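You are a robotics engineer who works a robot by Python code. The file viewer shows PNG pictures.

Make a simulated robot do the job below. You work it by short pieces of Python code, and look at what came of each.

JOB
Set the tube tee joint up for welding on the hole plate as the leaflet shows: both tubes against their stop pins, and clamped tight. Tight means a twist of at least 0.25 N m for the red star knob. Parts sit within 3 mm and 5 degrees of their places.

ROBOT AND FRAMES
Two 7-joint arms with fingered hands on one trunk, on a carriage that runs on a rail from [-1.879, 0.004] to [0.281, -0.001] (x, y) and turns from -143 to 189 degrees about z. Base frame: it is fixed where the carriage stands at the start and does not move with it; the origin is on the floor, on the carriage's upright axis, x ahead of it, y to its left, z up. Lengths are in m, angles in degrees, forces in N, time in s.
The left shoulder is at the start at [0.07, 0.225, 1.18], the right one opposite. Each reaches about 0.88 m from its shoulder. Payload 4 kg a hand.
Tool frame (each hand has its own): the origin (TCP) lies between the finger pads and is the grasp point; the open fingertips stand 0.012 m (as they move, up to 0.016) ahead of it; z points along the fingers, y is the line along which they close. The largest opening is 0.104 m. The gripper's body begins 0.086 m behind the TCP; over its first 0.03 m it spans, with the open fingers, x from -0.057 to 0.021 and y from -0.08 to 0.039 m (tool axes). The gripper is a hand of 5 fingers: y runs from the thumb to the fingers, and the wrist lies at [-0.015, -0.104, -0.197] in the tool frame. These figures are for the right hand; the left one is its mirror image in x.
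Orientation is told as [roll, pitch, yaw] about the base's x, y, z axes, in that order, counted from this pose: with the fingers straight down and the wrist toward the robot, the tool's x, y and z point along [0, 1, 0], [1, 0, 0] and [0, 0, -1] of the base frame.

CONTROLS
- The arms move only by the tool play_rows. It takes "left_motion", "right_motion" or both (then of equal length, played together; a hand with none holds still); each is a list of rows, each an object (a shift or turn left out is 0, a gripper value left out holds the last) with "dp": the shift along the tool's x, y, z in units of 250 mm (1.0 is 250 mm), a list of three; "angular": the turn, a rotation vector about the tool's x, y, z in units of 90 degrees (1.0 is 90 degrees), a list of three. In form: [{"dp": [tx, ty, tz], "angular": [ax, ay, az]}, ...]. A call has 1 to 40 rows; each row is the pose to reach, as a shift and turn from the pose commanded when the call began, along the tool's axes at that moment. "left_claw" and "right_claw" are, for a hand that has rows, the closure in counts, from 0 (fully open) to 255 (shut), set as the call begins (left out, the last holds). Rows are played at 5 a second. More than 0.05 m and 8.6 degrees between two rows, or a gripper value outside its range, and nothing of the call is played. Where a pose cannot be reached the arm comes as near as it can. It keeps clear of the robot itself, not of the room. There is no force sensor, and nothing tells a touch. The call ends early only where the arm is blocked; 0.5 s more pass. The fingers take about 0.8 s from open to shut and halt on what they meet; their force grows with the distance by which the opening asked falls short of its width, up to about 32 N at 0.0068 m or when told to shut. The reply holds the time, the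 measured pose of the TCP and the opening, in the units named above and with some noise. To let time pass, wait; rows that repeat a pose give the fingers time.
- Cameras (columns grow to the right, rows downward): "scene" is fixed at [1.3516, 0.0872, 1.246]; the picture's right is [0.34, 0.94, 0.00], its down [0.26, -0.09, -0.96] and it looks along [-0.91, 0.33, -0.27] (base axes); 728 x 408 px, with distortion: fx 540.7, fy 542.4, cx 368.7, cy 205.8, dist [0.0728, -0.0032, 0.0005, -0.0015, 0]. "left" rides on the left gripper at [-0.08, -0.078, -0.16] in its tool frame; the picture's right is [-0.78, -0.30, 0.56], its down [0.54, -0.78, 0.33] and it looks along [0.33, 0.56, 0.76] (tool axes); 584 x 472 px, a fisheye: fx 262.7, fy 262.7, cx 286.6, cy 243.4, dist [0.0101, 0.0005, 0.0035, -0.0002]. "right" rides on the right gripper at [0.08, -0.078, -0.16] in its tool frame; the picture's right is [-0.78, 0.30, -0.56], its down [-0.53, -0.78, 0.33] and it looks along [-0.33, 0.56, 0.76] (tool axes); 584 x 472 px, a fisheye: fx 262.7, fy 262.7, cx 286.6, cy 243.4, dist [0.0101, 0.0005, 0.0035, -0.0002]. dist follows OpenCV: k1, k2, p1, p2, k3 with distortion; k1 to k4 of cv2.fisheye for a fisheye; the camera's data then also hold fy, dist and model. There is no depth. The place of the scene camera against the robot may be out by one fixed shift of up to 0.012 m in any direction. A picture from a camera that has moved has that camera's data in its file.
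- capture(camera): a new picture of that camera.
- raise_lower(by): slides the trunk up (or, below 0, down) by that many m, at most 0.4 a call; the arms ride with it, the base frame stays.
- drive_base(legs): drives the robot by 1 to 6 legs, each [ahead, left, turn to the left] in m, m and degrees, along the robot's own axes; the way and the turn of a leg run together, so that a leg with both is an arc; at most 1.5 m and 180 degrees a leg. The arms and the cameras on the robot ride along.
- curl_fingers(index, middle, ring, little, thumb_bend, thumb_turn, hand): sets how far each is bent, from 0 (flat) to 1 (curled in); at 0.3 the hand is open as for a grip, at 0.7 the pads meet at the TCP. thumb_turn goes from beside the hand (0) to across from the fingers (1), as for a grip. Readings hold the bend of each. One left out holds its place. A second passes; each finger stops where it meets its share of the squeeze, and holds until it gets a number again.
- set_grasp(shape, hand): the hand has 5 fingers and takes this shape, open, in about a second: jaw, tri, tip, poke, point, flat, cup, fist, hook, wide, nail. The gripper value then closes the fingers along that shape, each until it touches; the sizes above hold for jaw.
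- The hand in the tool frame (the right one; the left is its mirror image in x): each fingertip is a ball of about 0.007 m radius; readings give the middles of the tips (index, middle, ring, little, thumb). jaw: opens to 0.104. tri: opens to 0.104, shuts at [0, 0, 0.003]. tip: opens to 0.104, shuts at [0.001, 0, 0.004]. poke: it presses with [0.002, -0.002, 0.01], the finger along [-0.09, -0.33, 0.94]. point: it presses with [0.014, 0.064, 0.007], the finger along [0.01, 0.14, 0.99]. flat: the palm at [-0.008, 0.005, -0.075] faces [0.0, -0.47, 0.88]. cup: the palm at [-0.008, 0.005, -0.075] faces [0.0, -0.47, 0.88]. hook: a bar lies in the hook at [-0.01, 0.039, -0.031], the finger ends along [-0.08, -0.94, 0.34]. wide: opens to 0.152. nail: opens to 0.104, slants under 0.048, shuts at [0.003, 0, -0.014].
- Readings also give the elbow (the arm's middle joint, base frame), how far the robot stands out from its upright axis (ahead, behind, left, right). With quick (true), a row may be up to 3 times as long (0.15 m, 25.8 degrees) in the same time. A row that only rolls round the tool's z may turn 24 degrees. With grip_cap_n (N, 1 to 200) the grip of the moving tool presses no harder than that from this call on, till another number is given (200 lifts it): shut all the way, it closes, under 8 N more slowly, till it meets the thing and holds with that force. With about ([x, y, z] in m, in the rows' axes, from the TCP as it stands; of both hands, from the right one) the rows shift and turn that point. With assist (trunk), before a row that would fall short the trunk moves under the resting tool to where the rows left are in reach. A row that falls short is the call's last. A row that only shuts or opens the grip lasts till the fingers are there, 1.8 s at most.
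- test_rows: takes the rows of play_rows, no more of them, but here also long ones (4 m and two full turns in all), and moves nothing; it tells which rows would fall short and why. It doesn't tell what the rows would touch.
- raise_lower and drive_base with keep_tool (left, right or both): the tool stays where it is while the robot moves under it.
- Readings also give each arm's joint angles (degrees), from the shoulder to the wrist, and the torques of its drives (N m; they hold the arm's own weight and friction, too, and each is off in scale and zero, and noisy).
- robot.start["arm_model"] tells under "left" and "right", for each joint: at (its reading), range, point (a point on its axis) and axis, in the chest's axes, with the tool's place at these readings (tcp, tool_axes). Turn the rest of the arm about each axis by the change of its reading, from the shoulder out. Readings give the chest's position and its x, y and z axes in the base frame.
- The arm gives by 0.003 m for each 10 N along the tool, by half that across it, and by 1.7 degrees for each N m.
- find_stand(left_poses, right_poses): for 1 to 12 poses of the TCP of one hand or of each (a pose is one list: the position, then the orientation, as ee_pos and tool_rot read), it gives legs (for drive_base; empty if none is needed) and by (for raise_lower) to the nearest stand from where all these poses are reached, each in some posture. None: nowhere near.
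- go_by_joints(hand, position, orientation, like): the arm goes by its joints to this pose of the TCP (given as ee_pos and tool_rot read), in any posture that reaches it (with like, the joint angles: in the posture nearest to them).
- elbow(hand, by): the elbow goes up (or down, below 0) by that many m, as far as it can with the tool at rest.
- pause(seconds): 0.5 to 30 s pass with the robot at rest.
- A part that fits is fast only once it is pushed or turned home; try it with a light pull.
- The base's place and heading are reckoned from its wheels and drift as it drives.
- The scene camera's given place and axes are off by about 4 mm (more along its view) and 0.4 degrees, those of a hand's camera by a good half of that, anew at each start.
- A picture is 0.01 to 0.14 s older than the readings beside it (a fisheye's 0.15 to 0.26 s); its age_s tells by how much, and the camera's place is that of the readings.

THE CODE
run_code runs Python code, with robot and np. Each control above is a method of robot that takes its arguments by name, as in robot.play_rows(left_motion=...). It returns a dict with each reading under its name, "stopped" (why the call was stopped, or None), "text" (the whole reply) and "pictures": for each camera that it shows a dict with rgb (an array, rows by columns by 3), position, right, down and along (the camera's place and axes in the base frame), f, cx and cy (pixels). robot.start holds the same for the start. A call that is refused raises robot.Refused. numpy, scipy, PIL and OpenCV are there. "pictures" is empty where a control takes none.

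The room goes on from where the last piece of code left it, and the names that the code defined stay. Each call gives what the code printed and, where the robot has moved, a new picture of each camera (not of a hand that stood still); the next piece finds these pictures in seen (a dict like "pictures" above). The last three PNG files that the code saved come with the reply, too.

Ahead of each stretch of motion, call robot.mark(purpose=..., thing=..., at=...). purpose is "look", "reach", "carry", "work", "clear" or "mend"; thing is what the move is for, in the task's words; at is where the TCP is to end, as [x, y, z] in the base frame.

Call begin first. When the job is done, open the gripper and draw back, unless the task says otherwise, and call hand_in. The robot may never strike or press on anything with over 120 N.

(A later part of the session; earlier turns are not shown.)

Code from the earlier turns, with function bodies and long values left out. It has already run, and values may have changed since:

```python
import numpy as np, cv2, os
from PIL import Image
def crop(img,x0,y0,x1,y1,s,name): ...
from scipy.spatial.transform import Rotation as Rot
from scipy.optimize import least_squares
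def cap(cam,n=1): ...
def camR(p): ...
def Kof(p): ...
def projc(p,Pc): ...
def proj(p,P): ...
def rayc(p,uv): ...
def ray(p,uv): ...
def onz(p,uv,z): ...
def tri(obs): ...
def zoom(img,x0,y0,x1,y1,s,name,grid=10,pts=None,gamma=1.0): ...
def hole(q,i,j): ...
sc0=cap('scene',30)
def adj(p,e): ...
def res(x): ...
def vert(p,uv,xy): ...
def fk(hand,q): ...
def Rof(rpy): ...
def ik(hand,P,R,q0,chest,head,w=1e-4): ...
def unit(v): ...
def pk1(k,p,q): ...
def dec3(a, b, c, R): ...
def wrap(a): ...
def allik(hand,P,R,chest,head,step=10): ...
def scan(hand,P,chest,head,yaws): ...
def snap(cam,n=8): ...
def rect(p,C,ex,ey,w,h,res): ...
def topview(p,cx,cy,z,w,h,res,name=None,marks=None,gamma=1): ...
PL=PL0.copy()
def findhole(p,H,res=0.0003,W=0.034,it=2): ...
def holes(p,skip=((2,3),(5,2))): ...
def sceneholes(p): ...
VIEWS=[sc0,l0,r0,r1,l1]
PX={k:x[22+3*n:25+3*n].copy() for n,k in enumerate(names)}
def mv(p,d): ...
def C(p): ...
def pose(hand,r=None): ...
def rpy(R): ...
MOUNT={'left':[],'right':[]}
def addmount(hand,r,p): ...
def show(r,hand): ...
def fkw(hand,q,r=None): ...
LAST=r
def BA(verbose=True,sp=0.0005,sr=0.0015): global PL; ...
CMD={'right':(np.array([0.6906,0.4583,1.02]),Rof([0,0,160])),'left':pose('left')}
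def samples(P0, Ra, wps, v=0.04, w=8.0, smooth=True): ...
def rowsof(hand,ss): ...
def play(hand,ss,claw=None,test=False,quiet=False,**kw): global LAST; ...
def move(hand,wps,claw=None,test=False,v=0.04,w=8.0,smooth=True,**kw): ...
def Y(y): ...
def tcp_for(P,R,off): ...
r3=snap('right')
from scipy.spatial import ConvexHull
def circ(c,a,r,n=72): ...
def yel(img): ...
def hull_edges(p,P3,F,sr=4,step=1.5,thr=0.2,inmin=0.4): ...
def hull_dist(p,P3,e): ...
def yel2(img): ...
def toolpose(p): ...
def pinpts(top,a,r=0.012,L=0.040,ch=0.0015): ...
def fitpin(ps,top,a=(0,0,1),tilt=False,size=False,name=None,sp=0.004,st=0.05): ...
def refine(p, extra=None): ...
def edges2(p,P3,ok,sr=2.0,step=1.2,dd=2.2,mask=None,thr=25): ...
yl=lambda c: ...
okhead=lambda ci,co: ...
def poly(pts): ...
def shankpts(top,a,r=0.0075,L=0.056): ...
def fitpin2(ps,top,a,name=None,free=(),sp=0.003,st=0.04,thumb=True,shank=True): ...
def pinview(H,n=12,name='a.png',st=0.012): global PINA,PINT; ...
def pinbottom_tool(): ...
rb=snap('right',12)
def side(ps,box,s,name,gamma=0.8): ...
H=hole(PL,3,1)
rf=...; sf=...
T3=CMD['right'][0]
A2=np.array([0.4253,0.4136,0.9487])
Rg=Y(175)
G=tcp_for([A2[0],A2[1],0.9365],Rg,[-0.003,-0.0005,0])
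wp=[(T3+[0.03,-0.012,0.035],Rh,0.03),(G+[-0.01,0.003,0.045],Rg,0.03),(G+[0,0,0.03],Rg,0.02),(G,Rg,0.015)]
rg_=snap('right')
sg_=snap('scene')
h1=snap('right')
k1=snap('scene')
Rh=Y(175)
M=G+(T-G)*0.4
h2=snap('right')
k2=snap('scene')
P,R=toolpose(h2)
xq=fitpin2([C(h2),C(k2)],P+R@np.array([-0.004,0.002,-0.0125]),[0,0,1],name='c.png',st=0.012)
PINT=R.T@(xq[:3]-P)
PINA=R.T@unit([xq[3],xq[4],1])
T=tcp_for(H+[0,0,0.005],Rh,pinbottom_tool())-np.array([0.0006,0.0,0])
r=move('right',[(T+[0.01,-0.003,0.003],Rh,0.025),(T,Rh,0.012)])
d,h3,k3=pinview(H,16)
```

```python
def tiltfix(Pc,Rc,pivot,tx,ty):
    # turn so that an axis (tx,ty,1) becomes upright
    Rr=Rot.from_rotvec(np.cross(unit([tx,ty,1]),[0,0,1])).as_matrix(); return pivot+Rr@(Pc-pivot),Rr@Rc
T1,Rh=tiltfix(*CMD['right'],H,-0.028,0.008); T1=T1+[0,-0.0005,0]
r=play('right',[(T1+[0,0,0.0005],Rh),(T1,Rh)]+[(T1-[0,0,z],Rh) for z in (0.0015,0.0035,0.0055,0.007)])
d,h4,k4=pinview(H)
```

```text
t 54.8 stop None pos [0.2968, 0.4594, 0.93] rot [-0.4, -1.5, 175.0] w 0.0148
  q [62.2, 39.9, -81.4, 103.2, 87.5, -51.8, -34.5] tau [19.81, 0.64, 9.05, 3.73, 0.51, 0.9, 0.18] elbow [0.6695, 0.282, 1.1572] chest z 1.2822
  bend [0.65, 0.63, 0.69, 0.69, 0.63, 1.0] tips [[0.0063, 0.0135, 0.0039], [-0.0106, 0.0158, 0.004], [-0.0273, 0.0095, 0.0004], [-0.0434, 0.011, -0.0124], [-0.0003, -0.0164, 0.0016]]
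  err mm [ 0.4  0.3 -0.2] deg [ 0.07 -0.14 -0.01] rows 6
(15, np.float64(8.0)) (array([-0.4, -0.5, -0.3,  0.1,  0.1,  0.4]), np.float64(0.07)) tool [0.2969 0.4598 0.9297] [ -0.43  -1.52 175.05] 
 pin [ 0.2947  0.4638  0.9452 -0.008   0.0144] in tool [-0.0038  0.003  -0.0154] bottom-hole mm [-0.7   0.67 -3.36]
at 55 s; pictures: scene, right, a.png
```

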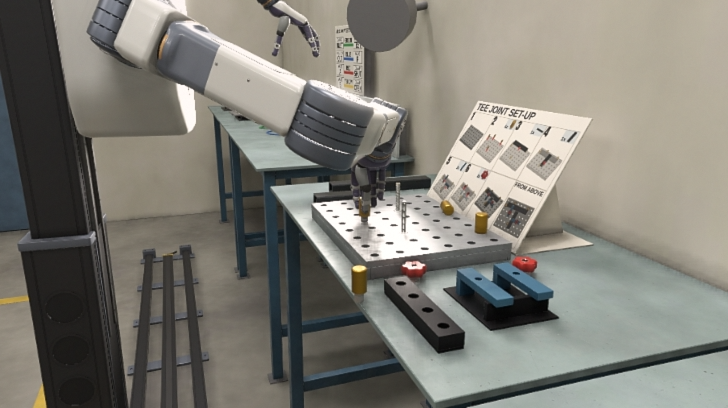

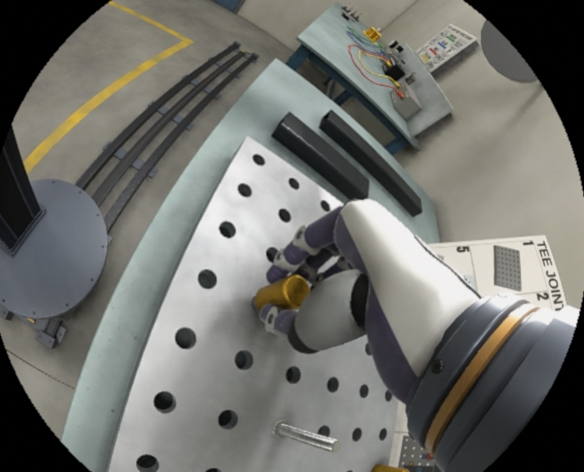

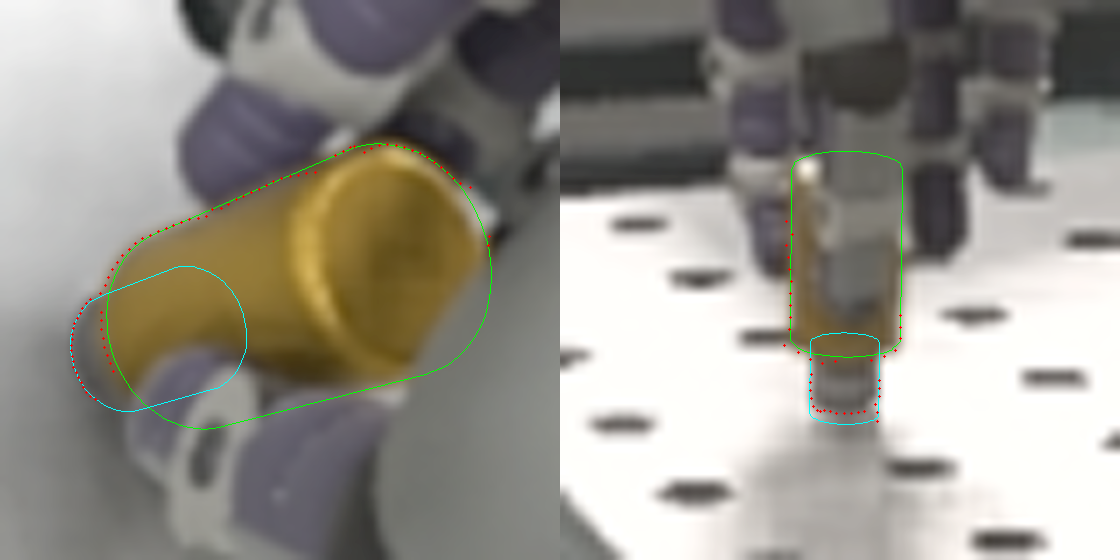

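```python
T2=CMD['right'][0]
r=play('right',[(T2-[0,0,z],Rh) for z in (0.003,0.0065,0.010,0.0125,0.0145)])
d,h5,k5=pinview(H)
```

```text
t 56.1 stop None pos [0.2956, 0.4594, 0.9178] rot [-0.6, -1.6, 175.0] w 0.0149
  q [61.0, 39.4, -81.7, 102.0, 87.0, -50.9, -35.6] tau [17.16, 1.82, 7.3, 2.85, -0.04, 0.77, 0.07] elbow [0.6672, 0.2787, 1.1517] chest z 1.2815
  bend [0.65, 0.64, 0.69, 0.69, 0.63, 1.0] tips [[0.0063, 0.0135, 0.0039], [-0.0106, 0.0158, 0.004], [-0.0273, 0.0095, 0.0004], [-0.0434, 0.011, -0.0124], [-0.0003, -0.0164, 0.0016]]
  err mm [-0.8  0.3  2.1] deg [ 0.28 -0.06 -0.01] rows 5
(15, np.float64(7.99)) (array([-0.8,  0.6, -0.5,  0.7, -0.1,  0.5]), np.float64(0.07)) tool [0.2966 0.4595 0.9164] [ -0.56  -1.6  175.05] 
 pin [ 0.2951  0.4629  0.9321 -0.0137  0.0181] in tool [-0.0034  0.0022 -0.0156] bottom-hole mm [  0.01  -0.36 -16.41]
at 56 s; pictures: scene, right, a.png
```

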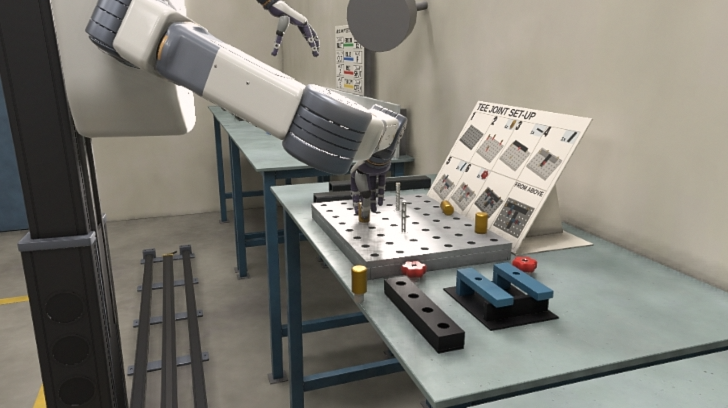

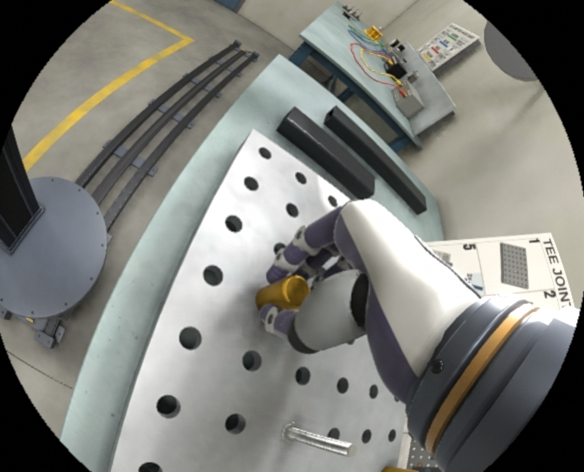

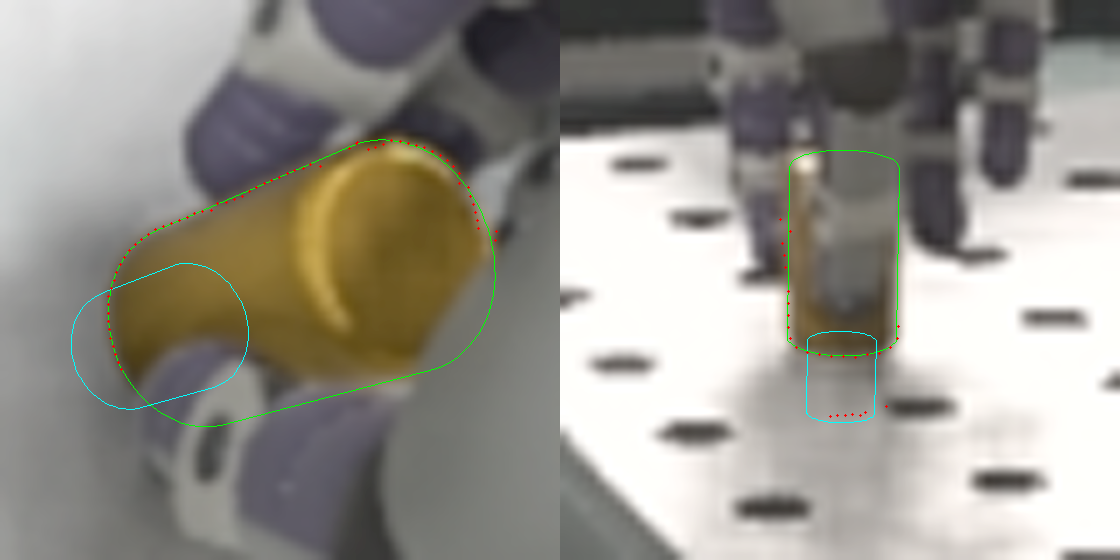

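```python
VIEWS.append(h5)
T3=CMD['right'][0]
robot.mark(purpose='clear',thing='stop pin',at=(T3+[0,0,0.05]).tolist())
r=play('right',[(T3+[0,0,0.0015],Rh)]*3,claw=130,quiet=True); print(r['right_width'])
Rg=Y(168); G=tcp_for([0.5952,0.3474,0.9015],Rg,[-0.0025,-0.0003,0]); print(G)
robot.mark(purpose='reach',thing='stop pin',at=G.tolist())
Gh=G+[0,0,0.045]
wp=[(T3+[0,0,0.04],Y(175),0.025),(np.array([0.37,0.41,0.985]),Y(173)),(G+[-0.03,0.008,0.07],Rg),(Gh,Rg,0.02)]
t=move('right',wp,test=True)
if 'every row' in t['text']:
    r=move('right',wp)
    h6=snap('right',12); addmount('right',r,h6); print(holes(h6),refine(h6)); k6=snap('scene')
    P,R=toolpose(h6); xq=fitpin2([C(h6),C(sc0),C(r3)],[0.5952,0.3474,0.9137],[0,0,1],name='a.png',st=1e-4,thumb=False); print(xq[:3],'tool',P,rpy(R),'pin in tool',R.T@(xq[:3]-P))
chest=np.array(r['chest position']); head=85.9
def Ry(a): return Rot.from_euler('y',a,degrees=True).as_matrix()
def best(hand,P,R,sg=-1):
    o=[a for a in allik(hand,P,R,chest,head) if a[1][5]*sg>0]
    if not o: return None
    b=max(o,key=lambda a:a[0]); return len(o),int(b[0]),b[1].round(0),b[2].round(2)
for al in (40,45):
    print('pick',al,best('left',(0.31,0.66,0.907),Y(73)@Ry(al)))
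    for hh in ((2,5),(0,4)):
        for yw in (30,50,73,90): print('  place',hh,yw,best('left',hole(PL,*hh)+[0,0,0.04],Y(yw)@Ry(al-90)))
print(r['left_joint angles'])
```

```text
err mm [-1.8  1.6  0.4] deg [ 0.07 -0.14 -0.11] rows 3
0.0483
[0.5944 0.345  0.9015]
13 rows: every row is in reach
right fingertips at the last pose, as now bent (base frame): [[0.561, 0.346, 0.942], [0.564, 0.363, 0.942], [0.568, 0.378, 0.946], [0.57, 0.394, 0.958], [0.628, 0.338, 0.943]]
t 60.4 stop None pos [0.5954, 0.3447, 0.9469] rot [-0.1, 0.0, 168.2] w 0.0512
  q [51.4, 88.1, -75.3, 111.6, 118.7, -53.2, -77.0] tau [10.44, 9.46, 8.04, 1.98, 0.74, 0.34, 0.25] elbow [0.7874, 0.0537, 1.263] chest z 1.279
  bend [0.5, 0.5, 0.5, 0.5, 0.51, 1.0] tips [[0.0059, 0.033, 0.0035], [-0.0114, 0.0331, 0.004], [-0.0278, 0.0328, -0.0005], [-0.0431, 0.0351, -0.0131], [-0.0004, -0.0329, 0.003]]
  err mm [ 1.  -0.3  0.4] deg [ 0.1  -0.02  0.2 ] rows 13
(20, np.float64(7.9)) (array([ 0.4, -0.3, -0.7, -0. , -1.8,  0.7]), np.float64(0.1))
[0.5955 0.3477 0.9143] tool [0.5965 0.3452 0.9453] [ -0.0519   0.0697 168.1903] pin in tool [-0.0022  0.0016  0.031 ]
pick 40 (13, 9, array([ 66., -13., -91.,  45.,  17., -81.,  45.]), array([0.12, 0.38, 1.15]))
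  place (2, 5) 30 None
  place (2, 5) 50 (26, 29, array([ 57.,   9., -39.,  32.,  96., -69., -23.]), array([-0.02,  0.38,  1.11]))
  place (2, 5) 73 (16, 51, array([ 58.,  28., -75.,  66., 109., -28.,  11.]), array([-0.13,  0.36,  1.12]))
  place (2, 5) 90 (17, 55, array([ 64.,  33., -90.,  79.,  43., -16.,  94.]), array([-0.15,  0.36,  1.15]))
  place (0, 4) 30 (27, 18, array([ 66.,  15., -73.,  20., 131., -87., -46.]), array([-0.05,  0.4 ,  1.15]))
  place (0, 4) 50 (26, 47, array([ 52.,  32., -55.,  57., 116., -63., -20.]), array([-0.15,  0.34,  1.1 ]))
  place (0, 4) 73 (19, 63, array([ 42.,  42., -54.,  81., 100., -37.,  10.]), array([-0.2 ,  0.29,  1.09]))
  place (0, 4) 90 (17, 50, array([ 57.,  50., -84.,  93.,  51., -14.,  81.]), array([-0.23,  0.3 ,  1.15]))
pick 45 (11, 6, array([ 64., -17., -90.,  40.,  12., -82.,  42.]), array([0.14, 0.37, 1.14]))
  place (2, 5) 30 None
  place (2, 5) 50 (26, 37, array([ 61.,  15., -62.,  39., 113., -59., -21.]), array([-0.05,  0.39,  1.13]))
  place (2, 5) 73 (17, 52, array([ 67.,  29., -88.,  68., 109., -22.,  18.]), array([-0.13,  0.38,  1.16]))
  place (2, 5) 90 (18, 54, array([ 67.,  32., -92.,  81.,  42., -21.,  95.]), array([-0.14,  0.37,  1.16]))
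  place (0, 4) 30 (26, 31, array([ 64.,  21., -67.,  34., 122., -81., -41.]), array([-0.08,  0.39,  1.14]))
  place (0, 4) 50 (26, 51, array([ 52.,  33., -57.,  62., 112., -60., -17.]), array([-0.16,  0.34,  1.11]))
  place (0, 4) 73 (18, 60, array([ 37.,  38., -45.,  83.,  85., -44.,  17.]), array([-0.19,  0.28,  1.07]))
  place (0, 4) 90 (16, 48, array([ 60.,  50., -87.,  95.,  45., -19.,  87.]), array([-0.23,  0.31,  1.16]))
[43.9, 115.0, -29.2, 114.4, 106.0, -61.5, 12.3]
at 60 s; pictures: scene, right, a.png
```

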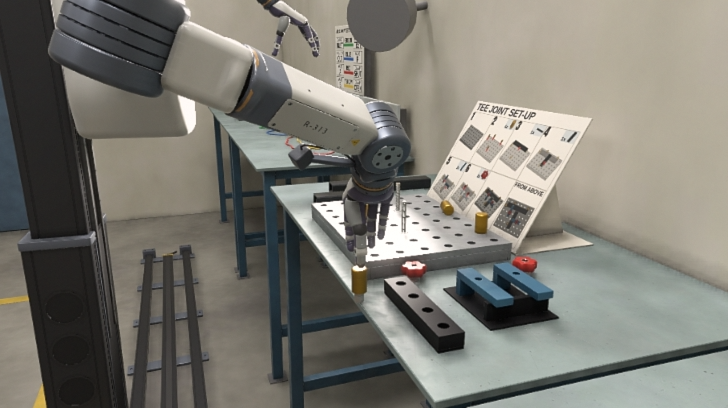

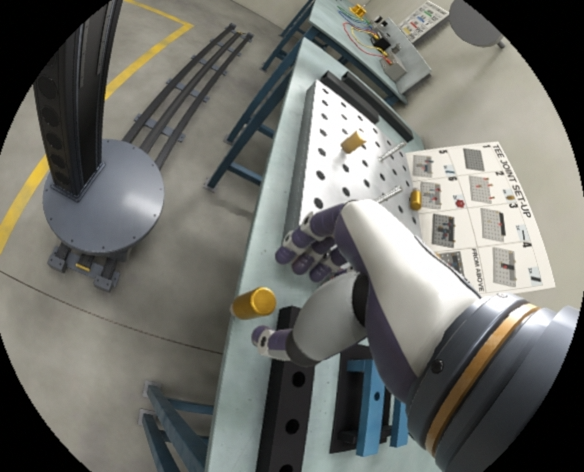

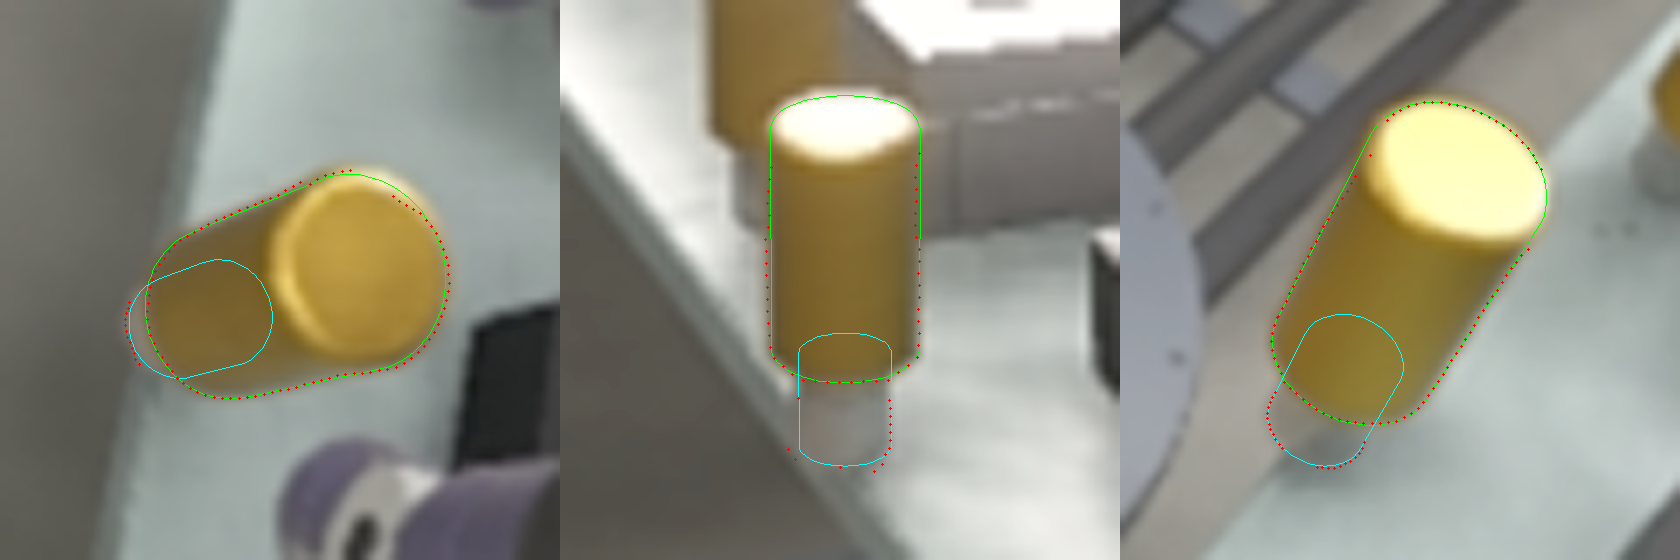

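```python
VIEWS.append(h6); BA()
def fitlying(ps,c,ang,name=None):
    x=np.r_[c,ang]; zc=PL[2]+0.012
    ax=lambda x:np.array([np.cos(x[2]),np.sin(x[2]),0]); top=lambda x:np.r_[x[:2],zc]
    mh=lambda x:pinpts(top(x),ax(x)); ms=lambda x:np.vstack([circ(top(x)-ax(x)*0.04,ax(x),0.0075),circ(top(x)-ax(x)*0.0565,ax(x),0.0075)])
    for sr in (3,2,1.3):
        eh=[edges2(p,mh(x),okhead,sr,dd=2.2 if p['cam']!='scene' else 1.6) for p in ps]
        def res(x):
            rr=np.concatenate([hull_dist(p,mh(x),e) for p,e in zip(ps,eh) if len(e)])/0.25; return np.sign(rr)*np.sqrt(np.log1p(rr*rr))
        x=least_squares(res,x,x_scale=[1e-3,1e-3,0.02]).x
    if name:
        ims=[]
        for p,e in zip(ps,eh):
            uv=proj(p,mh(x)); u2=proj(p,ms(x)); al=np.vstack([uv,u2]); c=np.round((al.min(0)+al.max(0))/2).astype(int); hw=40; s=7; x0,y0=c-hw
            im=cv2.resize(cv2.getRectSubPix(p['rgb'],(2*hw,2*hw),(float(c[0]-.5),float(c[1]-.5))),None,fx=s,fy=s,interpolation=cv2.INTER_CUBIC)
            T=lambda u:np.round((u-[x0,y0]+0.5)*s).astype(np.int32)
            cv2.polylines(im,[T(uv[ConvexHull(uv).vertices])],True,(0,255,0),1); cv2.polylines(im,[T(u2[ConvexHull(u2).vertices])],True,(0,255,255),1)
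            ims.append(im)
        Image.fromarray(np.hstack(ims)).save(name)
    return top(x),ax(x)
Dtop,Dax=fitlying([C(rb),C(k6),C(h6)],[0.323,0.656],np.radians(-17),'a.png'); print(Dtop,Dax,np.degrees(np.arctan2(Dax[1],Dax[0])))
yawD=np.degrees(np.arctan2(Dax[1],Dax[0]))+90
CMD['left']=(np.array([-0.2315,0.441,1.2435]),Y(85.9)); print(pose('left')[0],LAST['left_tool_rot'])
for al in (35,40):
    Rg_=Y(yawD)@Ry(al); Gd=Dtop-Dax*0.012+[0,0,0.003]
    wp=[(np.array([0.12,0.56,1.12]),Y(80)@Ry(al*0.5)),(Gd+[0,0,0.07],Rg_),(Gd,Rg_,0.02)]
    move('left',wp,test=True)
zoom(k6['rgb'],270,120,420,260,7,'b.png',pts=proj(C(k6),[C(h6)['position']]))
```

```text
plate [ 0.3215  0.5374  0.8922 -0.0026] sd [0.4 0.4 1.4 0.8] rms 0.46 drift [-0.0002 -0.0007  0.0004]
scene [ 0.   1.4 -7.8 -1.9  5.6 -2.9] sd [1.3 1.7 1.2 0.9 1.1 1. ]
left [ 1.9  3.  -2.6  4.2  7.1  0.4] sd [1.1 0.9 1.2 1.5 1.6 1.5]
right [ 0.2 -0.9  1.2  0.4  3.9  4. ] sd [0.9 0.6 1.1 0.7 0.6 0.8]
last view d [ 0.31 -0.21 -0.37  0.27 -1.26  0.41]
[0.3222 0.6556 0.9042] [ 0.9563 -0.2925  0.    ] -17.010325586003894
[-0.2315  0.4406  1.2424] [0.1, 0.0, 86.0]
22 rows: every row is in reach
left fingertips at the last pose, as now bent (base frame): [[0.331, 0.714, 0.901], [0.318, 0.719, 0.91], [0.307, 0.723, 0.923], [0.305, 0.721, 0.947], [0.293, 0.603, 0.905]]
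22 rows: every row is in reach
left fingertips at the last pose, as now bent (base frame): [[0.331, 0.714, 0.9], [0.318, 0.719, 0.911], [0.309, 0.723, 0.925], [0.308, 0.72, 0.949], [0.293, 0.603, 0.905]]
at 60 s; pictures: scene, a.png, b.png
```

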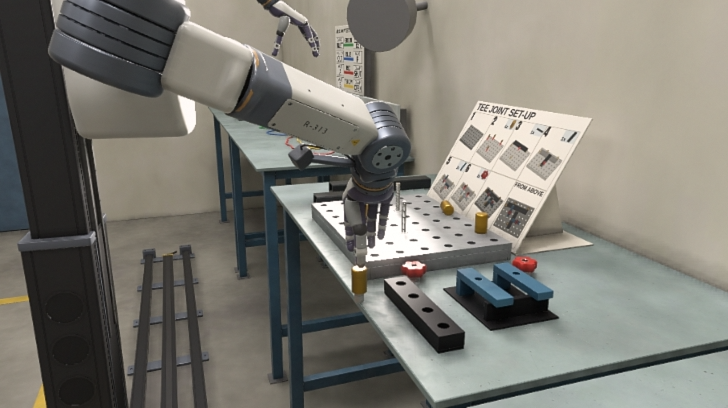

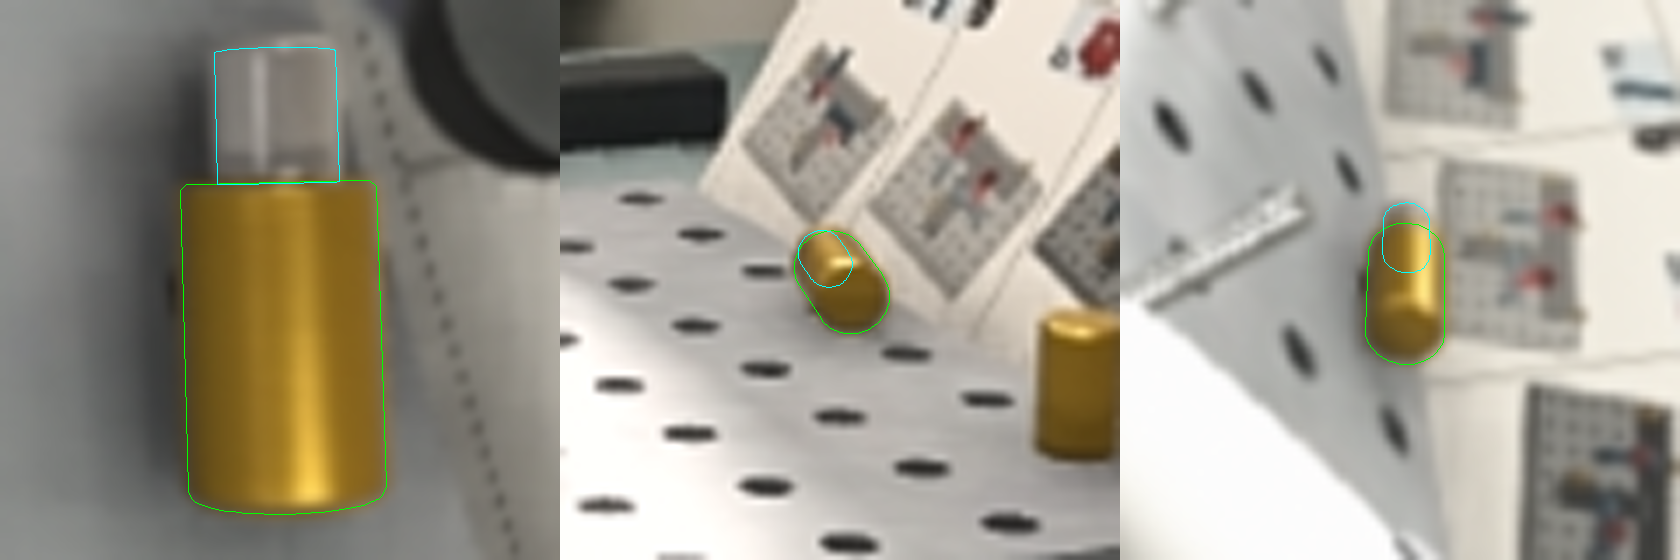

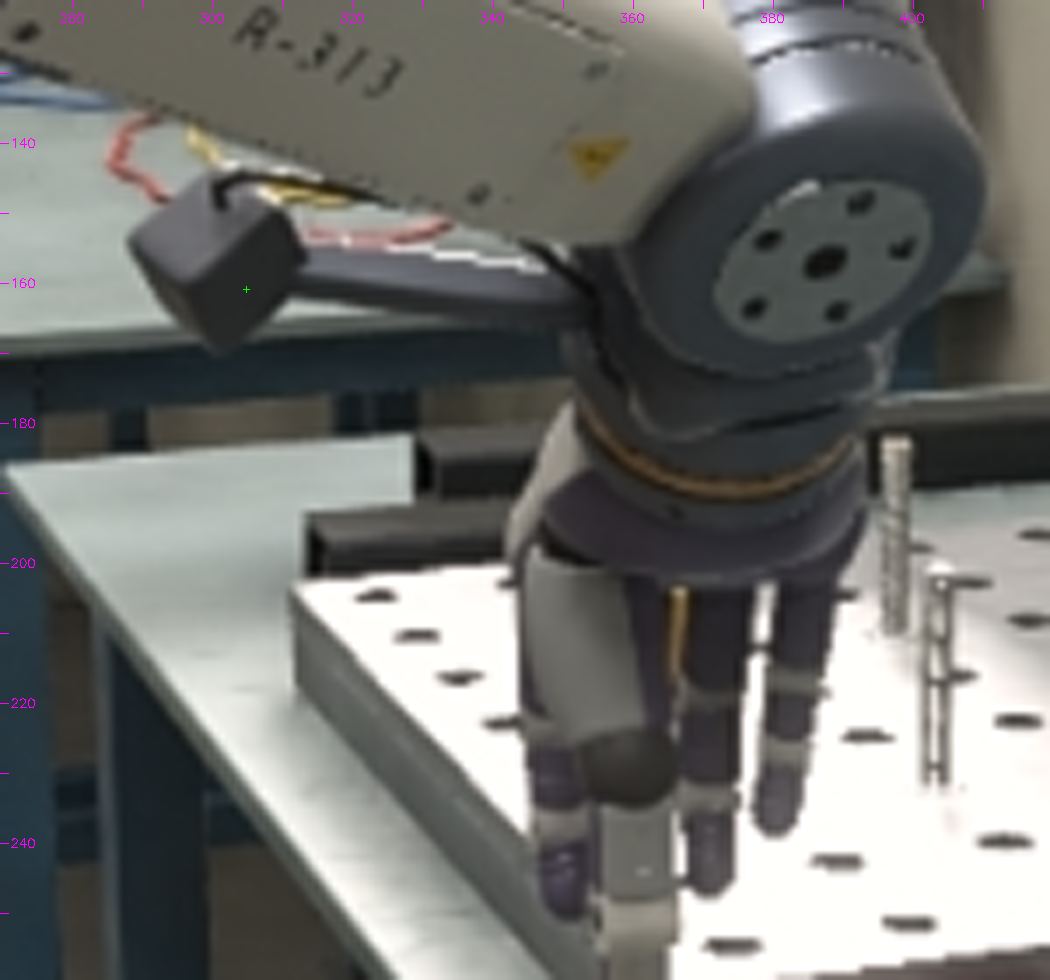

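```python
al=40; RgL=Y(yawD)@Ry(al); Gd=Dtop-Dax*0.013+[0,0,0.003]
robot.mark(purpose='mend',thing='stop pin',at=Gd.tolist())
wp=[(np.array([0.12,0.56,1.12]),Y(80)@Ry(al*0.5)),(Gd+[-0.015,-0.01,0.085],RgL),(Gd+[0,0,0.04],RgL,0.02)]
r=move('left',wp,claw=130)
l2=snap('left',16); addmount('left',r,l2); print(holes(l2),refine(l2)); k7=snap('scene')
P,R=toolpose(l2); print(P,rpy(R),CMD['left'][0],rpy(RgL))
zoom(l2['rgb'],150,100,584,472,2.5,'a.png',grid=20,pts=proj(C(l2),[hole(PL,i,j) for i in range(8) for j in range(6)]+[Dtop,Dtop-Dax*0.04]+list(P+np.array(r['left_fingertips'])@R.T)))
```

```text
t 66.4 stop None pos [0.311, 0.6588, 0.9453] rot [40.2, 0.1, 73.0] w 0.0502
  q [71.7, -11.1, -94.2, 50.7, 23.6, -84.2, 45.7] tau [17.77, -3.92, 5.95, 1.67, -1.26, -0.26, -0.13] elbow [0.1082, 0.3926, 1.1747] chest z 1.2801
  bend [0.5, 0.51, 0.5, 0.5, 0.51, 1.0] tips [[-0.0063, 0.0334, 0.0037], [0.0113, 0.0312, 0.0039], [0.0271, 0.0338, 0.0003], [0.0421, 0.0352, -0.0119], [-0.0001, -0.0331, 0.0031]]
  err mm [ 1.2 -0.6 -1.9] deg [-0.04  0.22  0.01] rows 20
(14, np.float64(8.11)) (array([ 3.3, -0.5, -2. , -1.8,  0.5,  1.3]), np.float64(0.23))
[0.3137 0.6588 0.9439] [40.137   0.125  73.0966] [0.3098 0.6594 0.9472] [40.      0.     72.9897]
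at 66 s; pictures: scene, left, a.png
```

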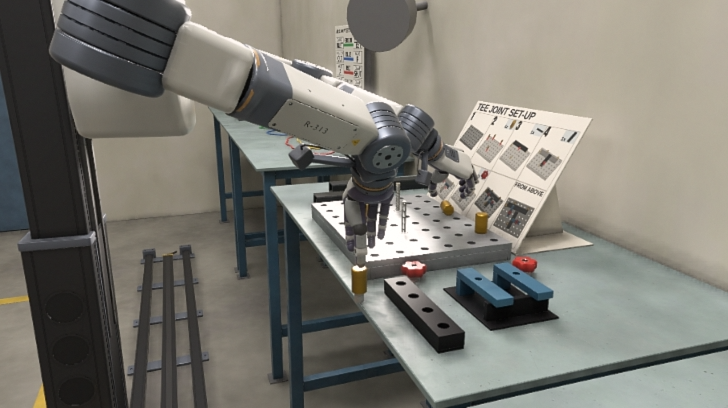

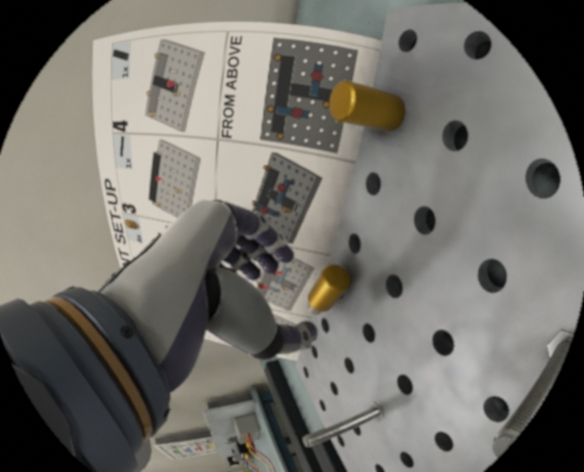

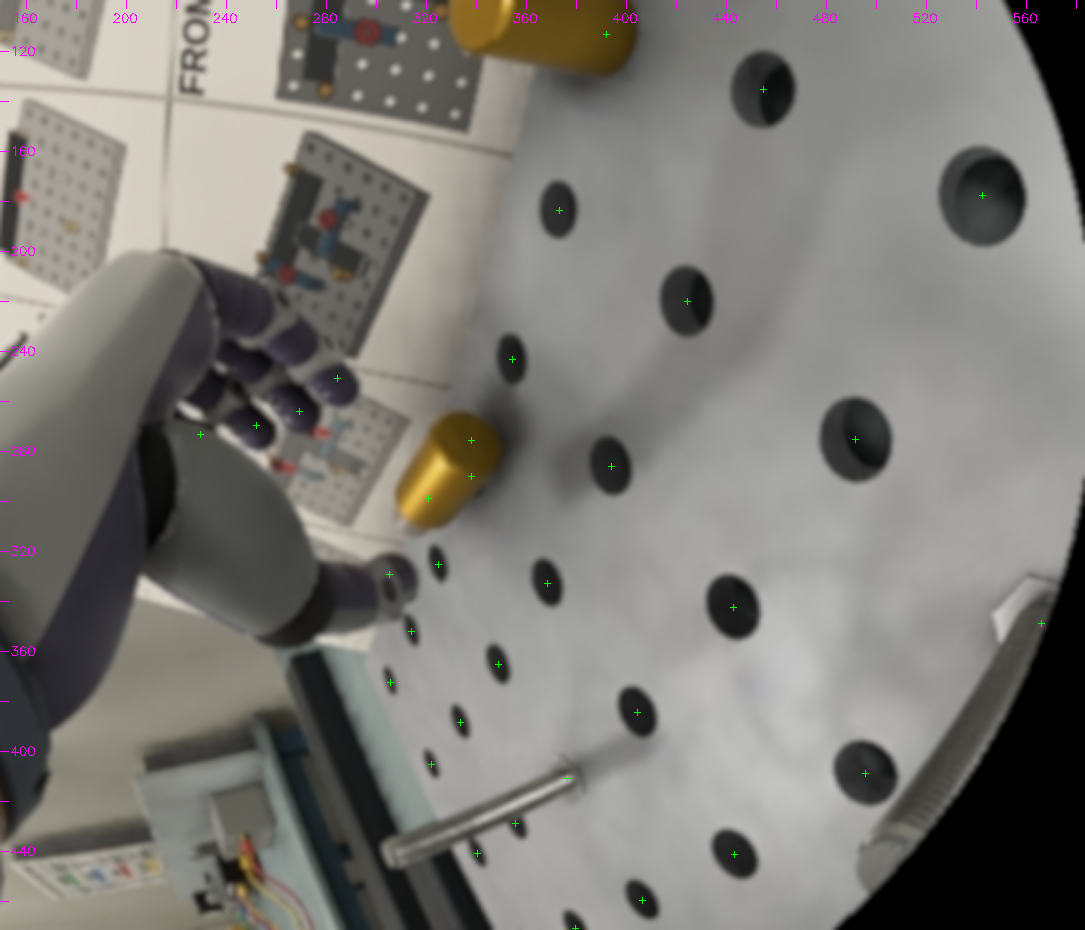

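```python
l2['holes'].pop((3,5),None); VIEWS.append(l2); BA()
P,R=toolpose(l2); print('tool',P,rpy(R),'cmd',CMD['left'][0],'read',pose('left')[0])
Dtop,Dax=fitlying([C(l2),C(rb),C(k7)],Dtop[:2],np.radians(-17),'a.png'); print(Dtop,Dax)
tipsL=np.array([[-0.006,0.0325,0.0038],[0.011,0.0325,0.004],[0.0272,0.033,0.0002],[0.0425,0.035,-0.012],[0,-0.0333,0.003]])
tipsR=tipsL*[-1,1,1]
Pr,Rr=toolpose(h6)
zoom(l2['rgb'],230,220,350,360,6,'b.png',pts=proj(C(l2),P+tipsL@R.T),gamma=0.7)
zoom(h6['rgb'],230,220,350,360,6,'c.png',pts=proj(C(h6),Pr+tipsR@Rr.T),gamma=0.7)
for t,Rm in MOUNT['left']: print(t)
print(np.mean([m[0] for m in MOUNT['right']],0),np.std([m[0] for m in MOUNT['right']],0))
```

```text
plate [ 0.3214  0.5375  0.8955 -0.0028] sd [0.4 0.4 1.  0.8] rms 0.47 drift [-0.0005  0.0001  0.0003]
scene [-0.1 -1.6 -8.5 -1.7  5.8 -2.9] sd [1.2 1.4 1.2 0.9 1.1 1. ]
left [ 1.1  0.7 -5.   2.6  6.7  1.8] sd [0.9 0.6 0.7 1.2 1.2 1.1]
right [ 2.1 -2.  -1.2  0.4  4.1  4.2] sd [0.6 0.5 0.8 0.7 0.6 0.8]
last view d [ 0.5   0.02 -0.46 -1.26  0.87  1.07]
tool [0.3108 0.6594 0.9456] [40.1663  0.1018 73.0859] cmd [0.3098 0.6594 0.9472] read [0.311  0.6588 0.9453]
[0.322  0.6558 0.9075] [ 0.9568 -0.2907  0.    ]
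[-0.0803 -0.0778 -0.1612]
[-0.0812 -0.0784 -0.1606]
[-0.079  -0.0772 -0.1612]
[ 0.0808 -0.0774 -0.1593] [0.0009 0.0009 0.0007]
at 66 s; pictures: a.png, b.png, c.png
```

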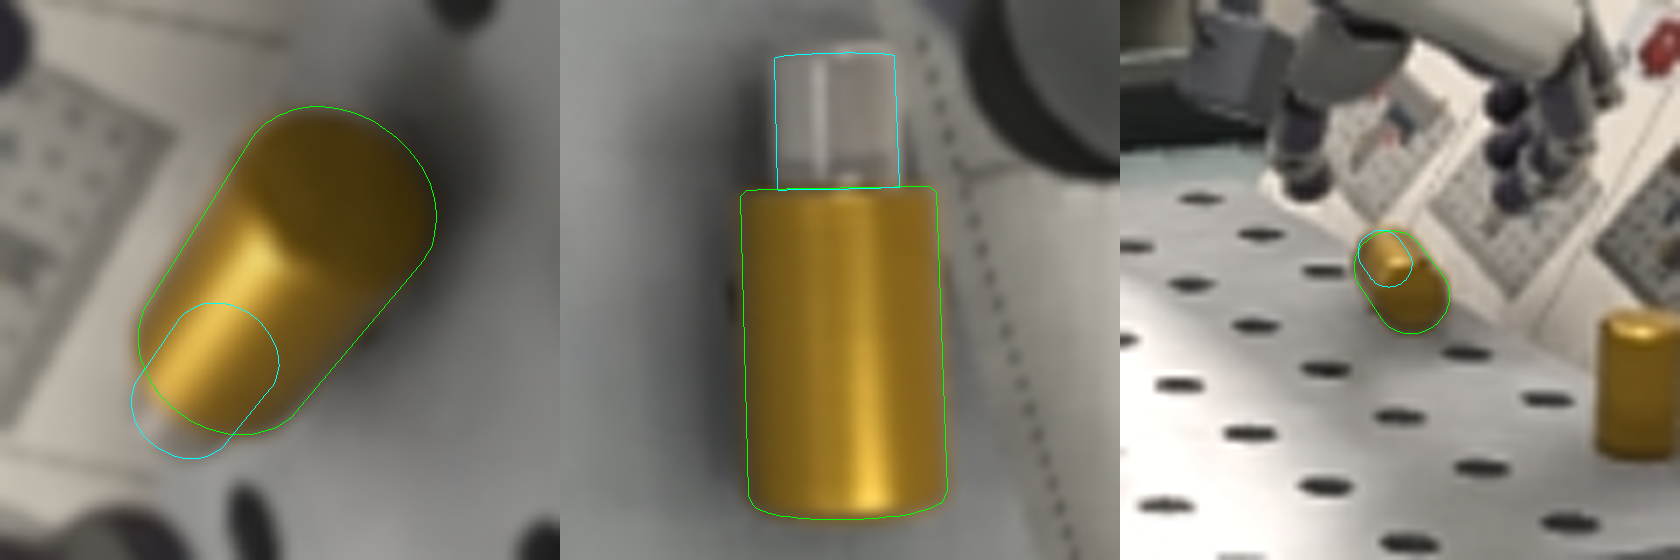

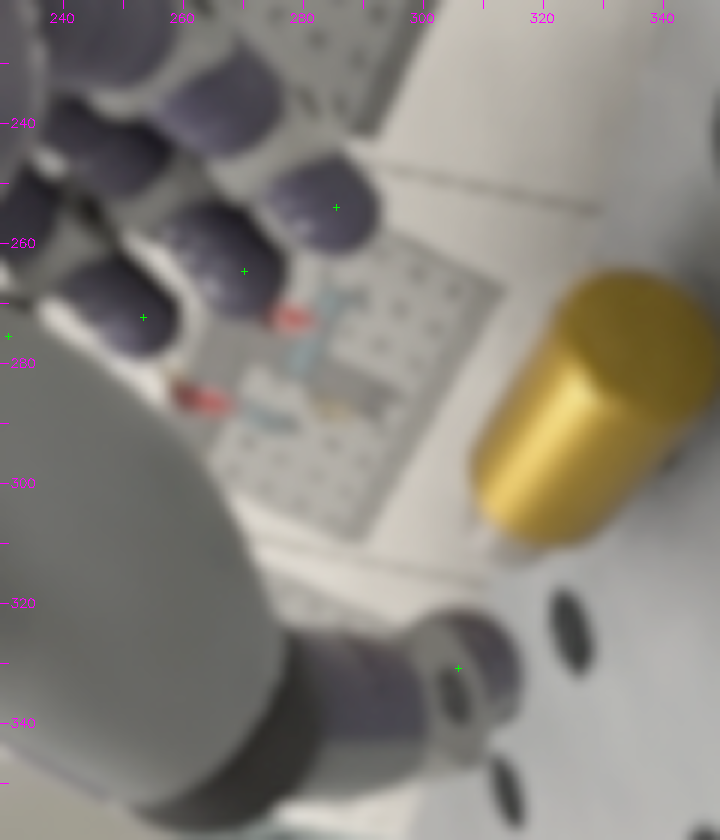

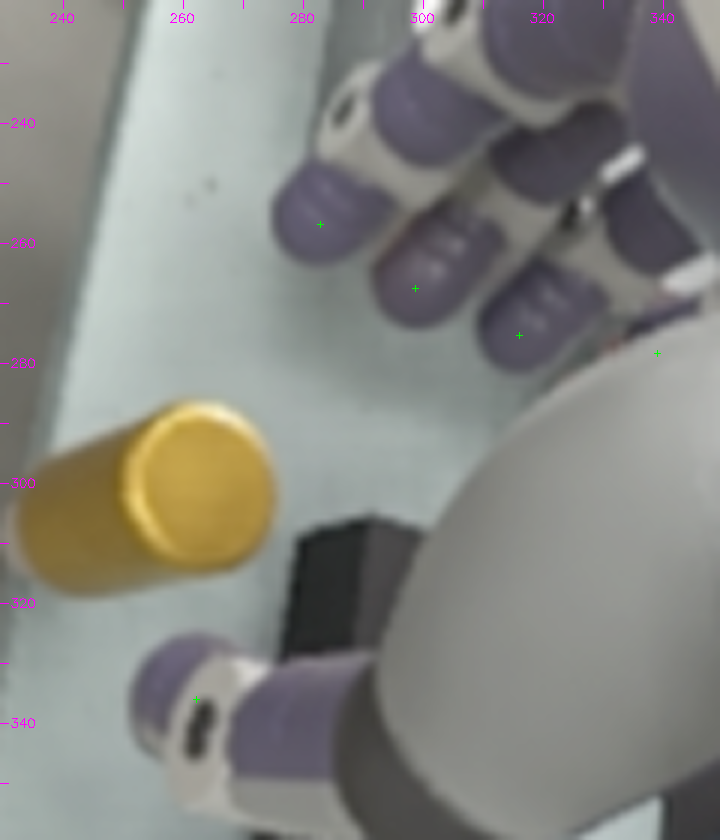

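```python
k7=snap('scene',20)
tw=P+tipsL@R.T; print(tw)
pts=np.vstack([proj(C(k7),circ(t,C(k7)['along'],0.007,12)) for t in tw])
zoom(k7['rgb'],420,165,490,220,16,'a.png',grid=5,pts=pts,gamma=0.75)
twr=Pr+tipsR@Rr.T
pts=np.vstack([proj(C(k7),circ(t,C(k7)['along'],0.007,12)) for t in twr])
zoom(k7['rgb'],335,220,395,275,16,'b.png',grid=5,pts=pts,gamma=0.75)
print(Pr,CMD['right'][0],PX['pinB'])
```

```text
[[0.3223 0.6899 0.9388]
 [0.3098 0.6937 0.9496]
 [0.3004 0.6971 0.963 ]
 [0.2973 0.7001 0.9822]
 [0.2993 0.6281 0.9434]]
[0.5963 0.3453 0.9456] [0.5944 0.345  0.9465] [0.5952 0.3477 0.9169]
at 66 s; pictures: a.png, b.png
```

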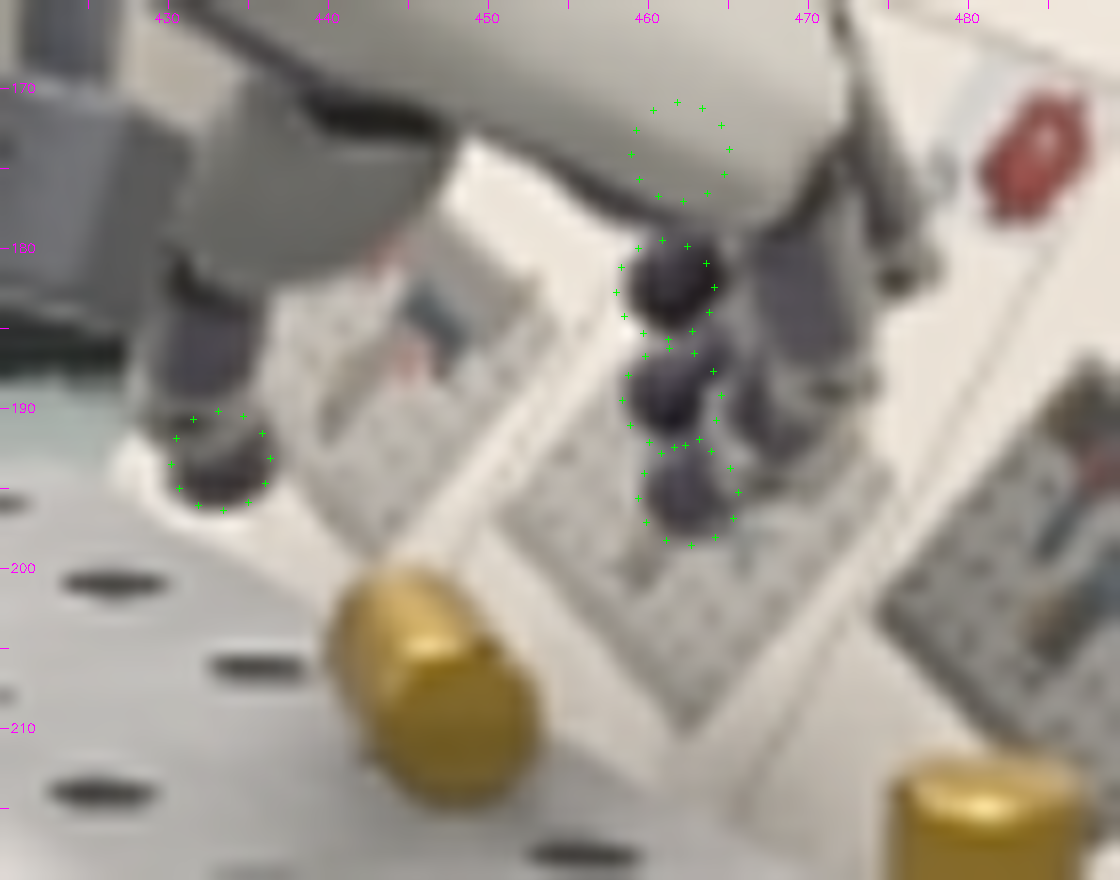

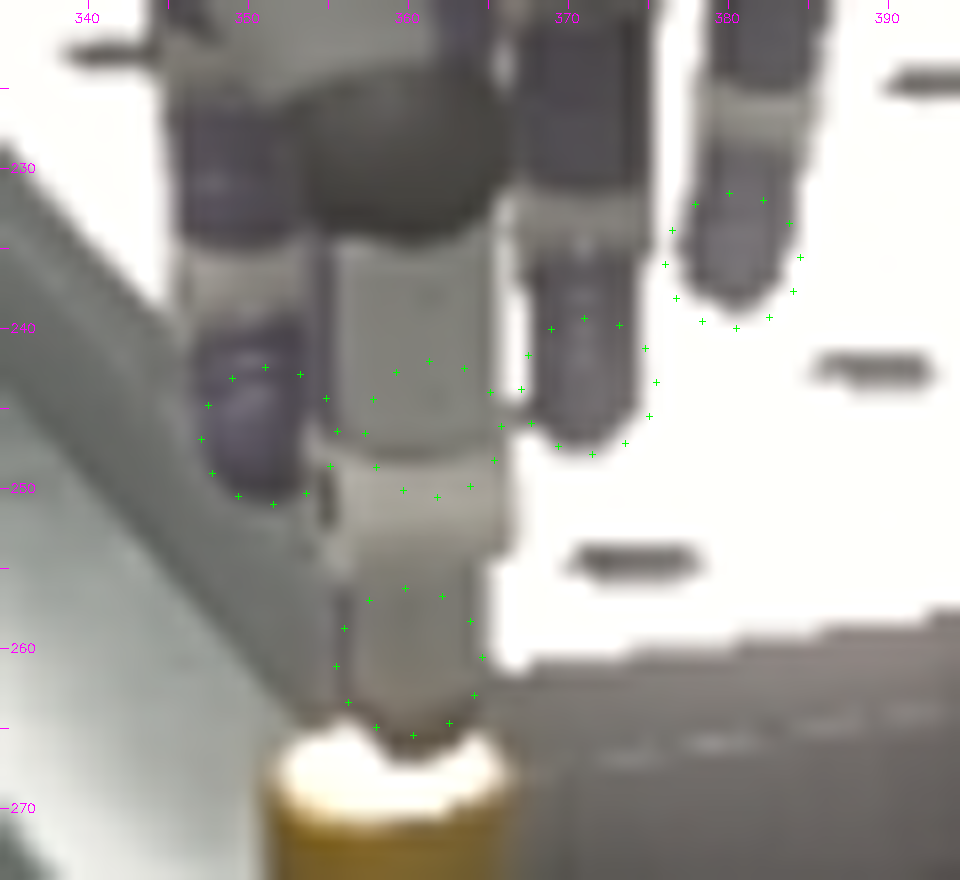

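```python
Gd=Dtop-Dax*0.013; Gd[2]=0.9105
offL=CMD['left'][0]-P; print(offL)
Gc=Gd+offL
r=move('left',[(Gc+[0,0,0.012],RgL,0.015),(Gc,RgL,0.008)])
l3=snap('left',12); addmount('left',r,l3); print(holes(l3,skip=((2,3),(5,2),(3,5))),refine(l3)); k8=snap('scene',12)
P,R=toolpose(l3); print(P,rpy(R),'want',Gd,'pin top in tool',R.T@(Dtop-P))
tw=P+tipsL@R.T
zoom(k8['rgb'],420,175,490,225,14,'a.png',grid=5,pts=np.vstack([proj(C(k8),circ(t,C(k8)['along'],0.007,12)) for t in tw]),gamma=0.75)
```

```text
[-0.001  -0.      0.0016]
t 67.8 stop None pos [0.3086, 0.6587, 0.9103] rot [40.2, 0.1, 73.0] w 0.0502
  q [68.3, -12.8, -95.4, 45.6, 21.4, -80.3, 46.8] tau [18.02, -4.63, 5.47, 1.55, -1.23, -0.16, -0.15] elbow [0.1172, 0.3802, 1.159] chest z 1.2801
  bend [0.5, 0.51, 0.5, 0.5, 0.51, 1.0] tips [[-0.0063, 0.0334, 0.0037], [0.0113, 0.0312, 0.0039], [0.0271, 0.0338, 0.0003], [0.0421, 0.0352, -0.0119], [-0.0001, -0.0331, 0.0031]]
  err mm [ 0.1 -0.9 -1.8] deg [-0.04  0.22  0.01] rows 5
(10, np.float64(7.8)) (array([ 1.4,  0.9,  2.2,  1. , -0. , -0.2]), np.float64(0.13))
[0.3096 0.66   0.9115] [40.1866  0.0076 73.0289] want [0.3096 0.6596 0.9105] pin top in tool [-0.0126 -0.0003 -0.0054]
at 68 s; pictures: scene, left, a.png
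```

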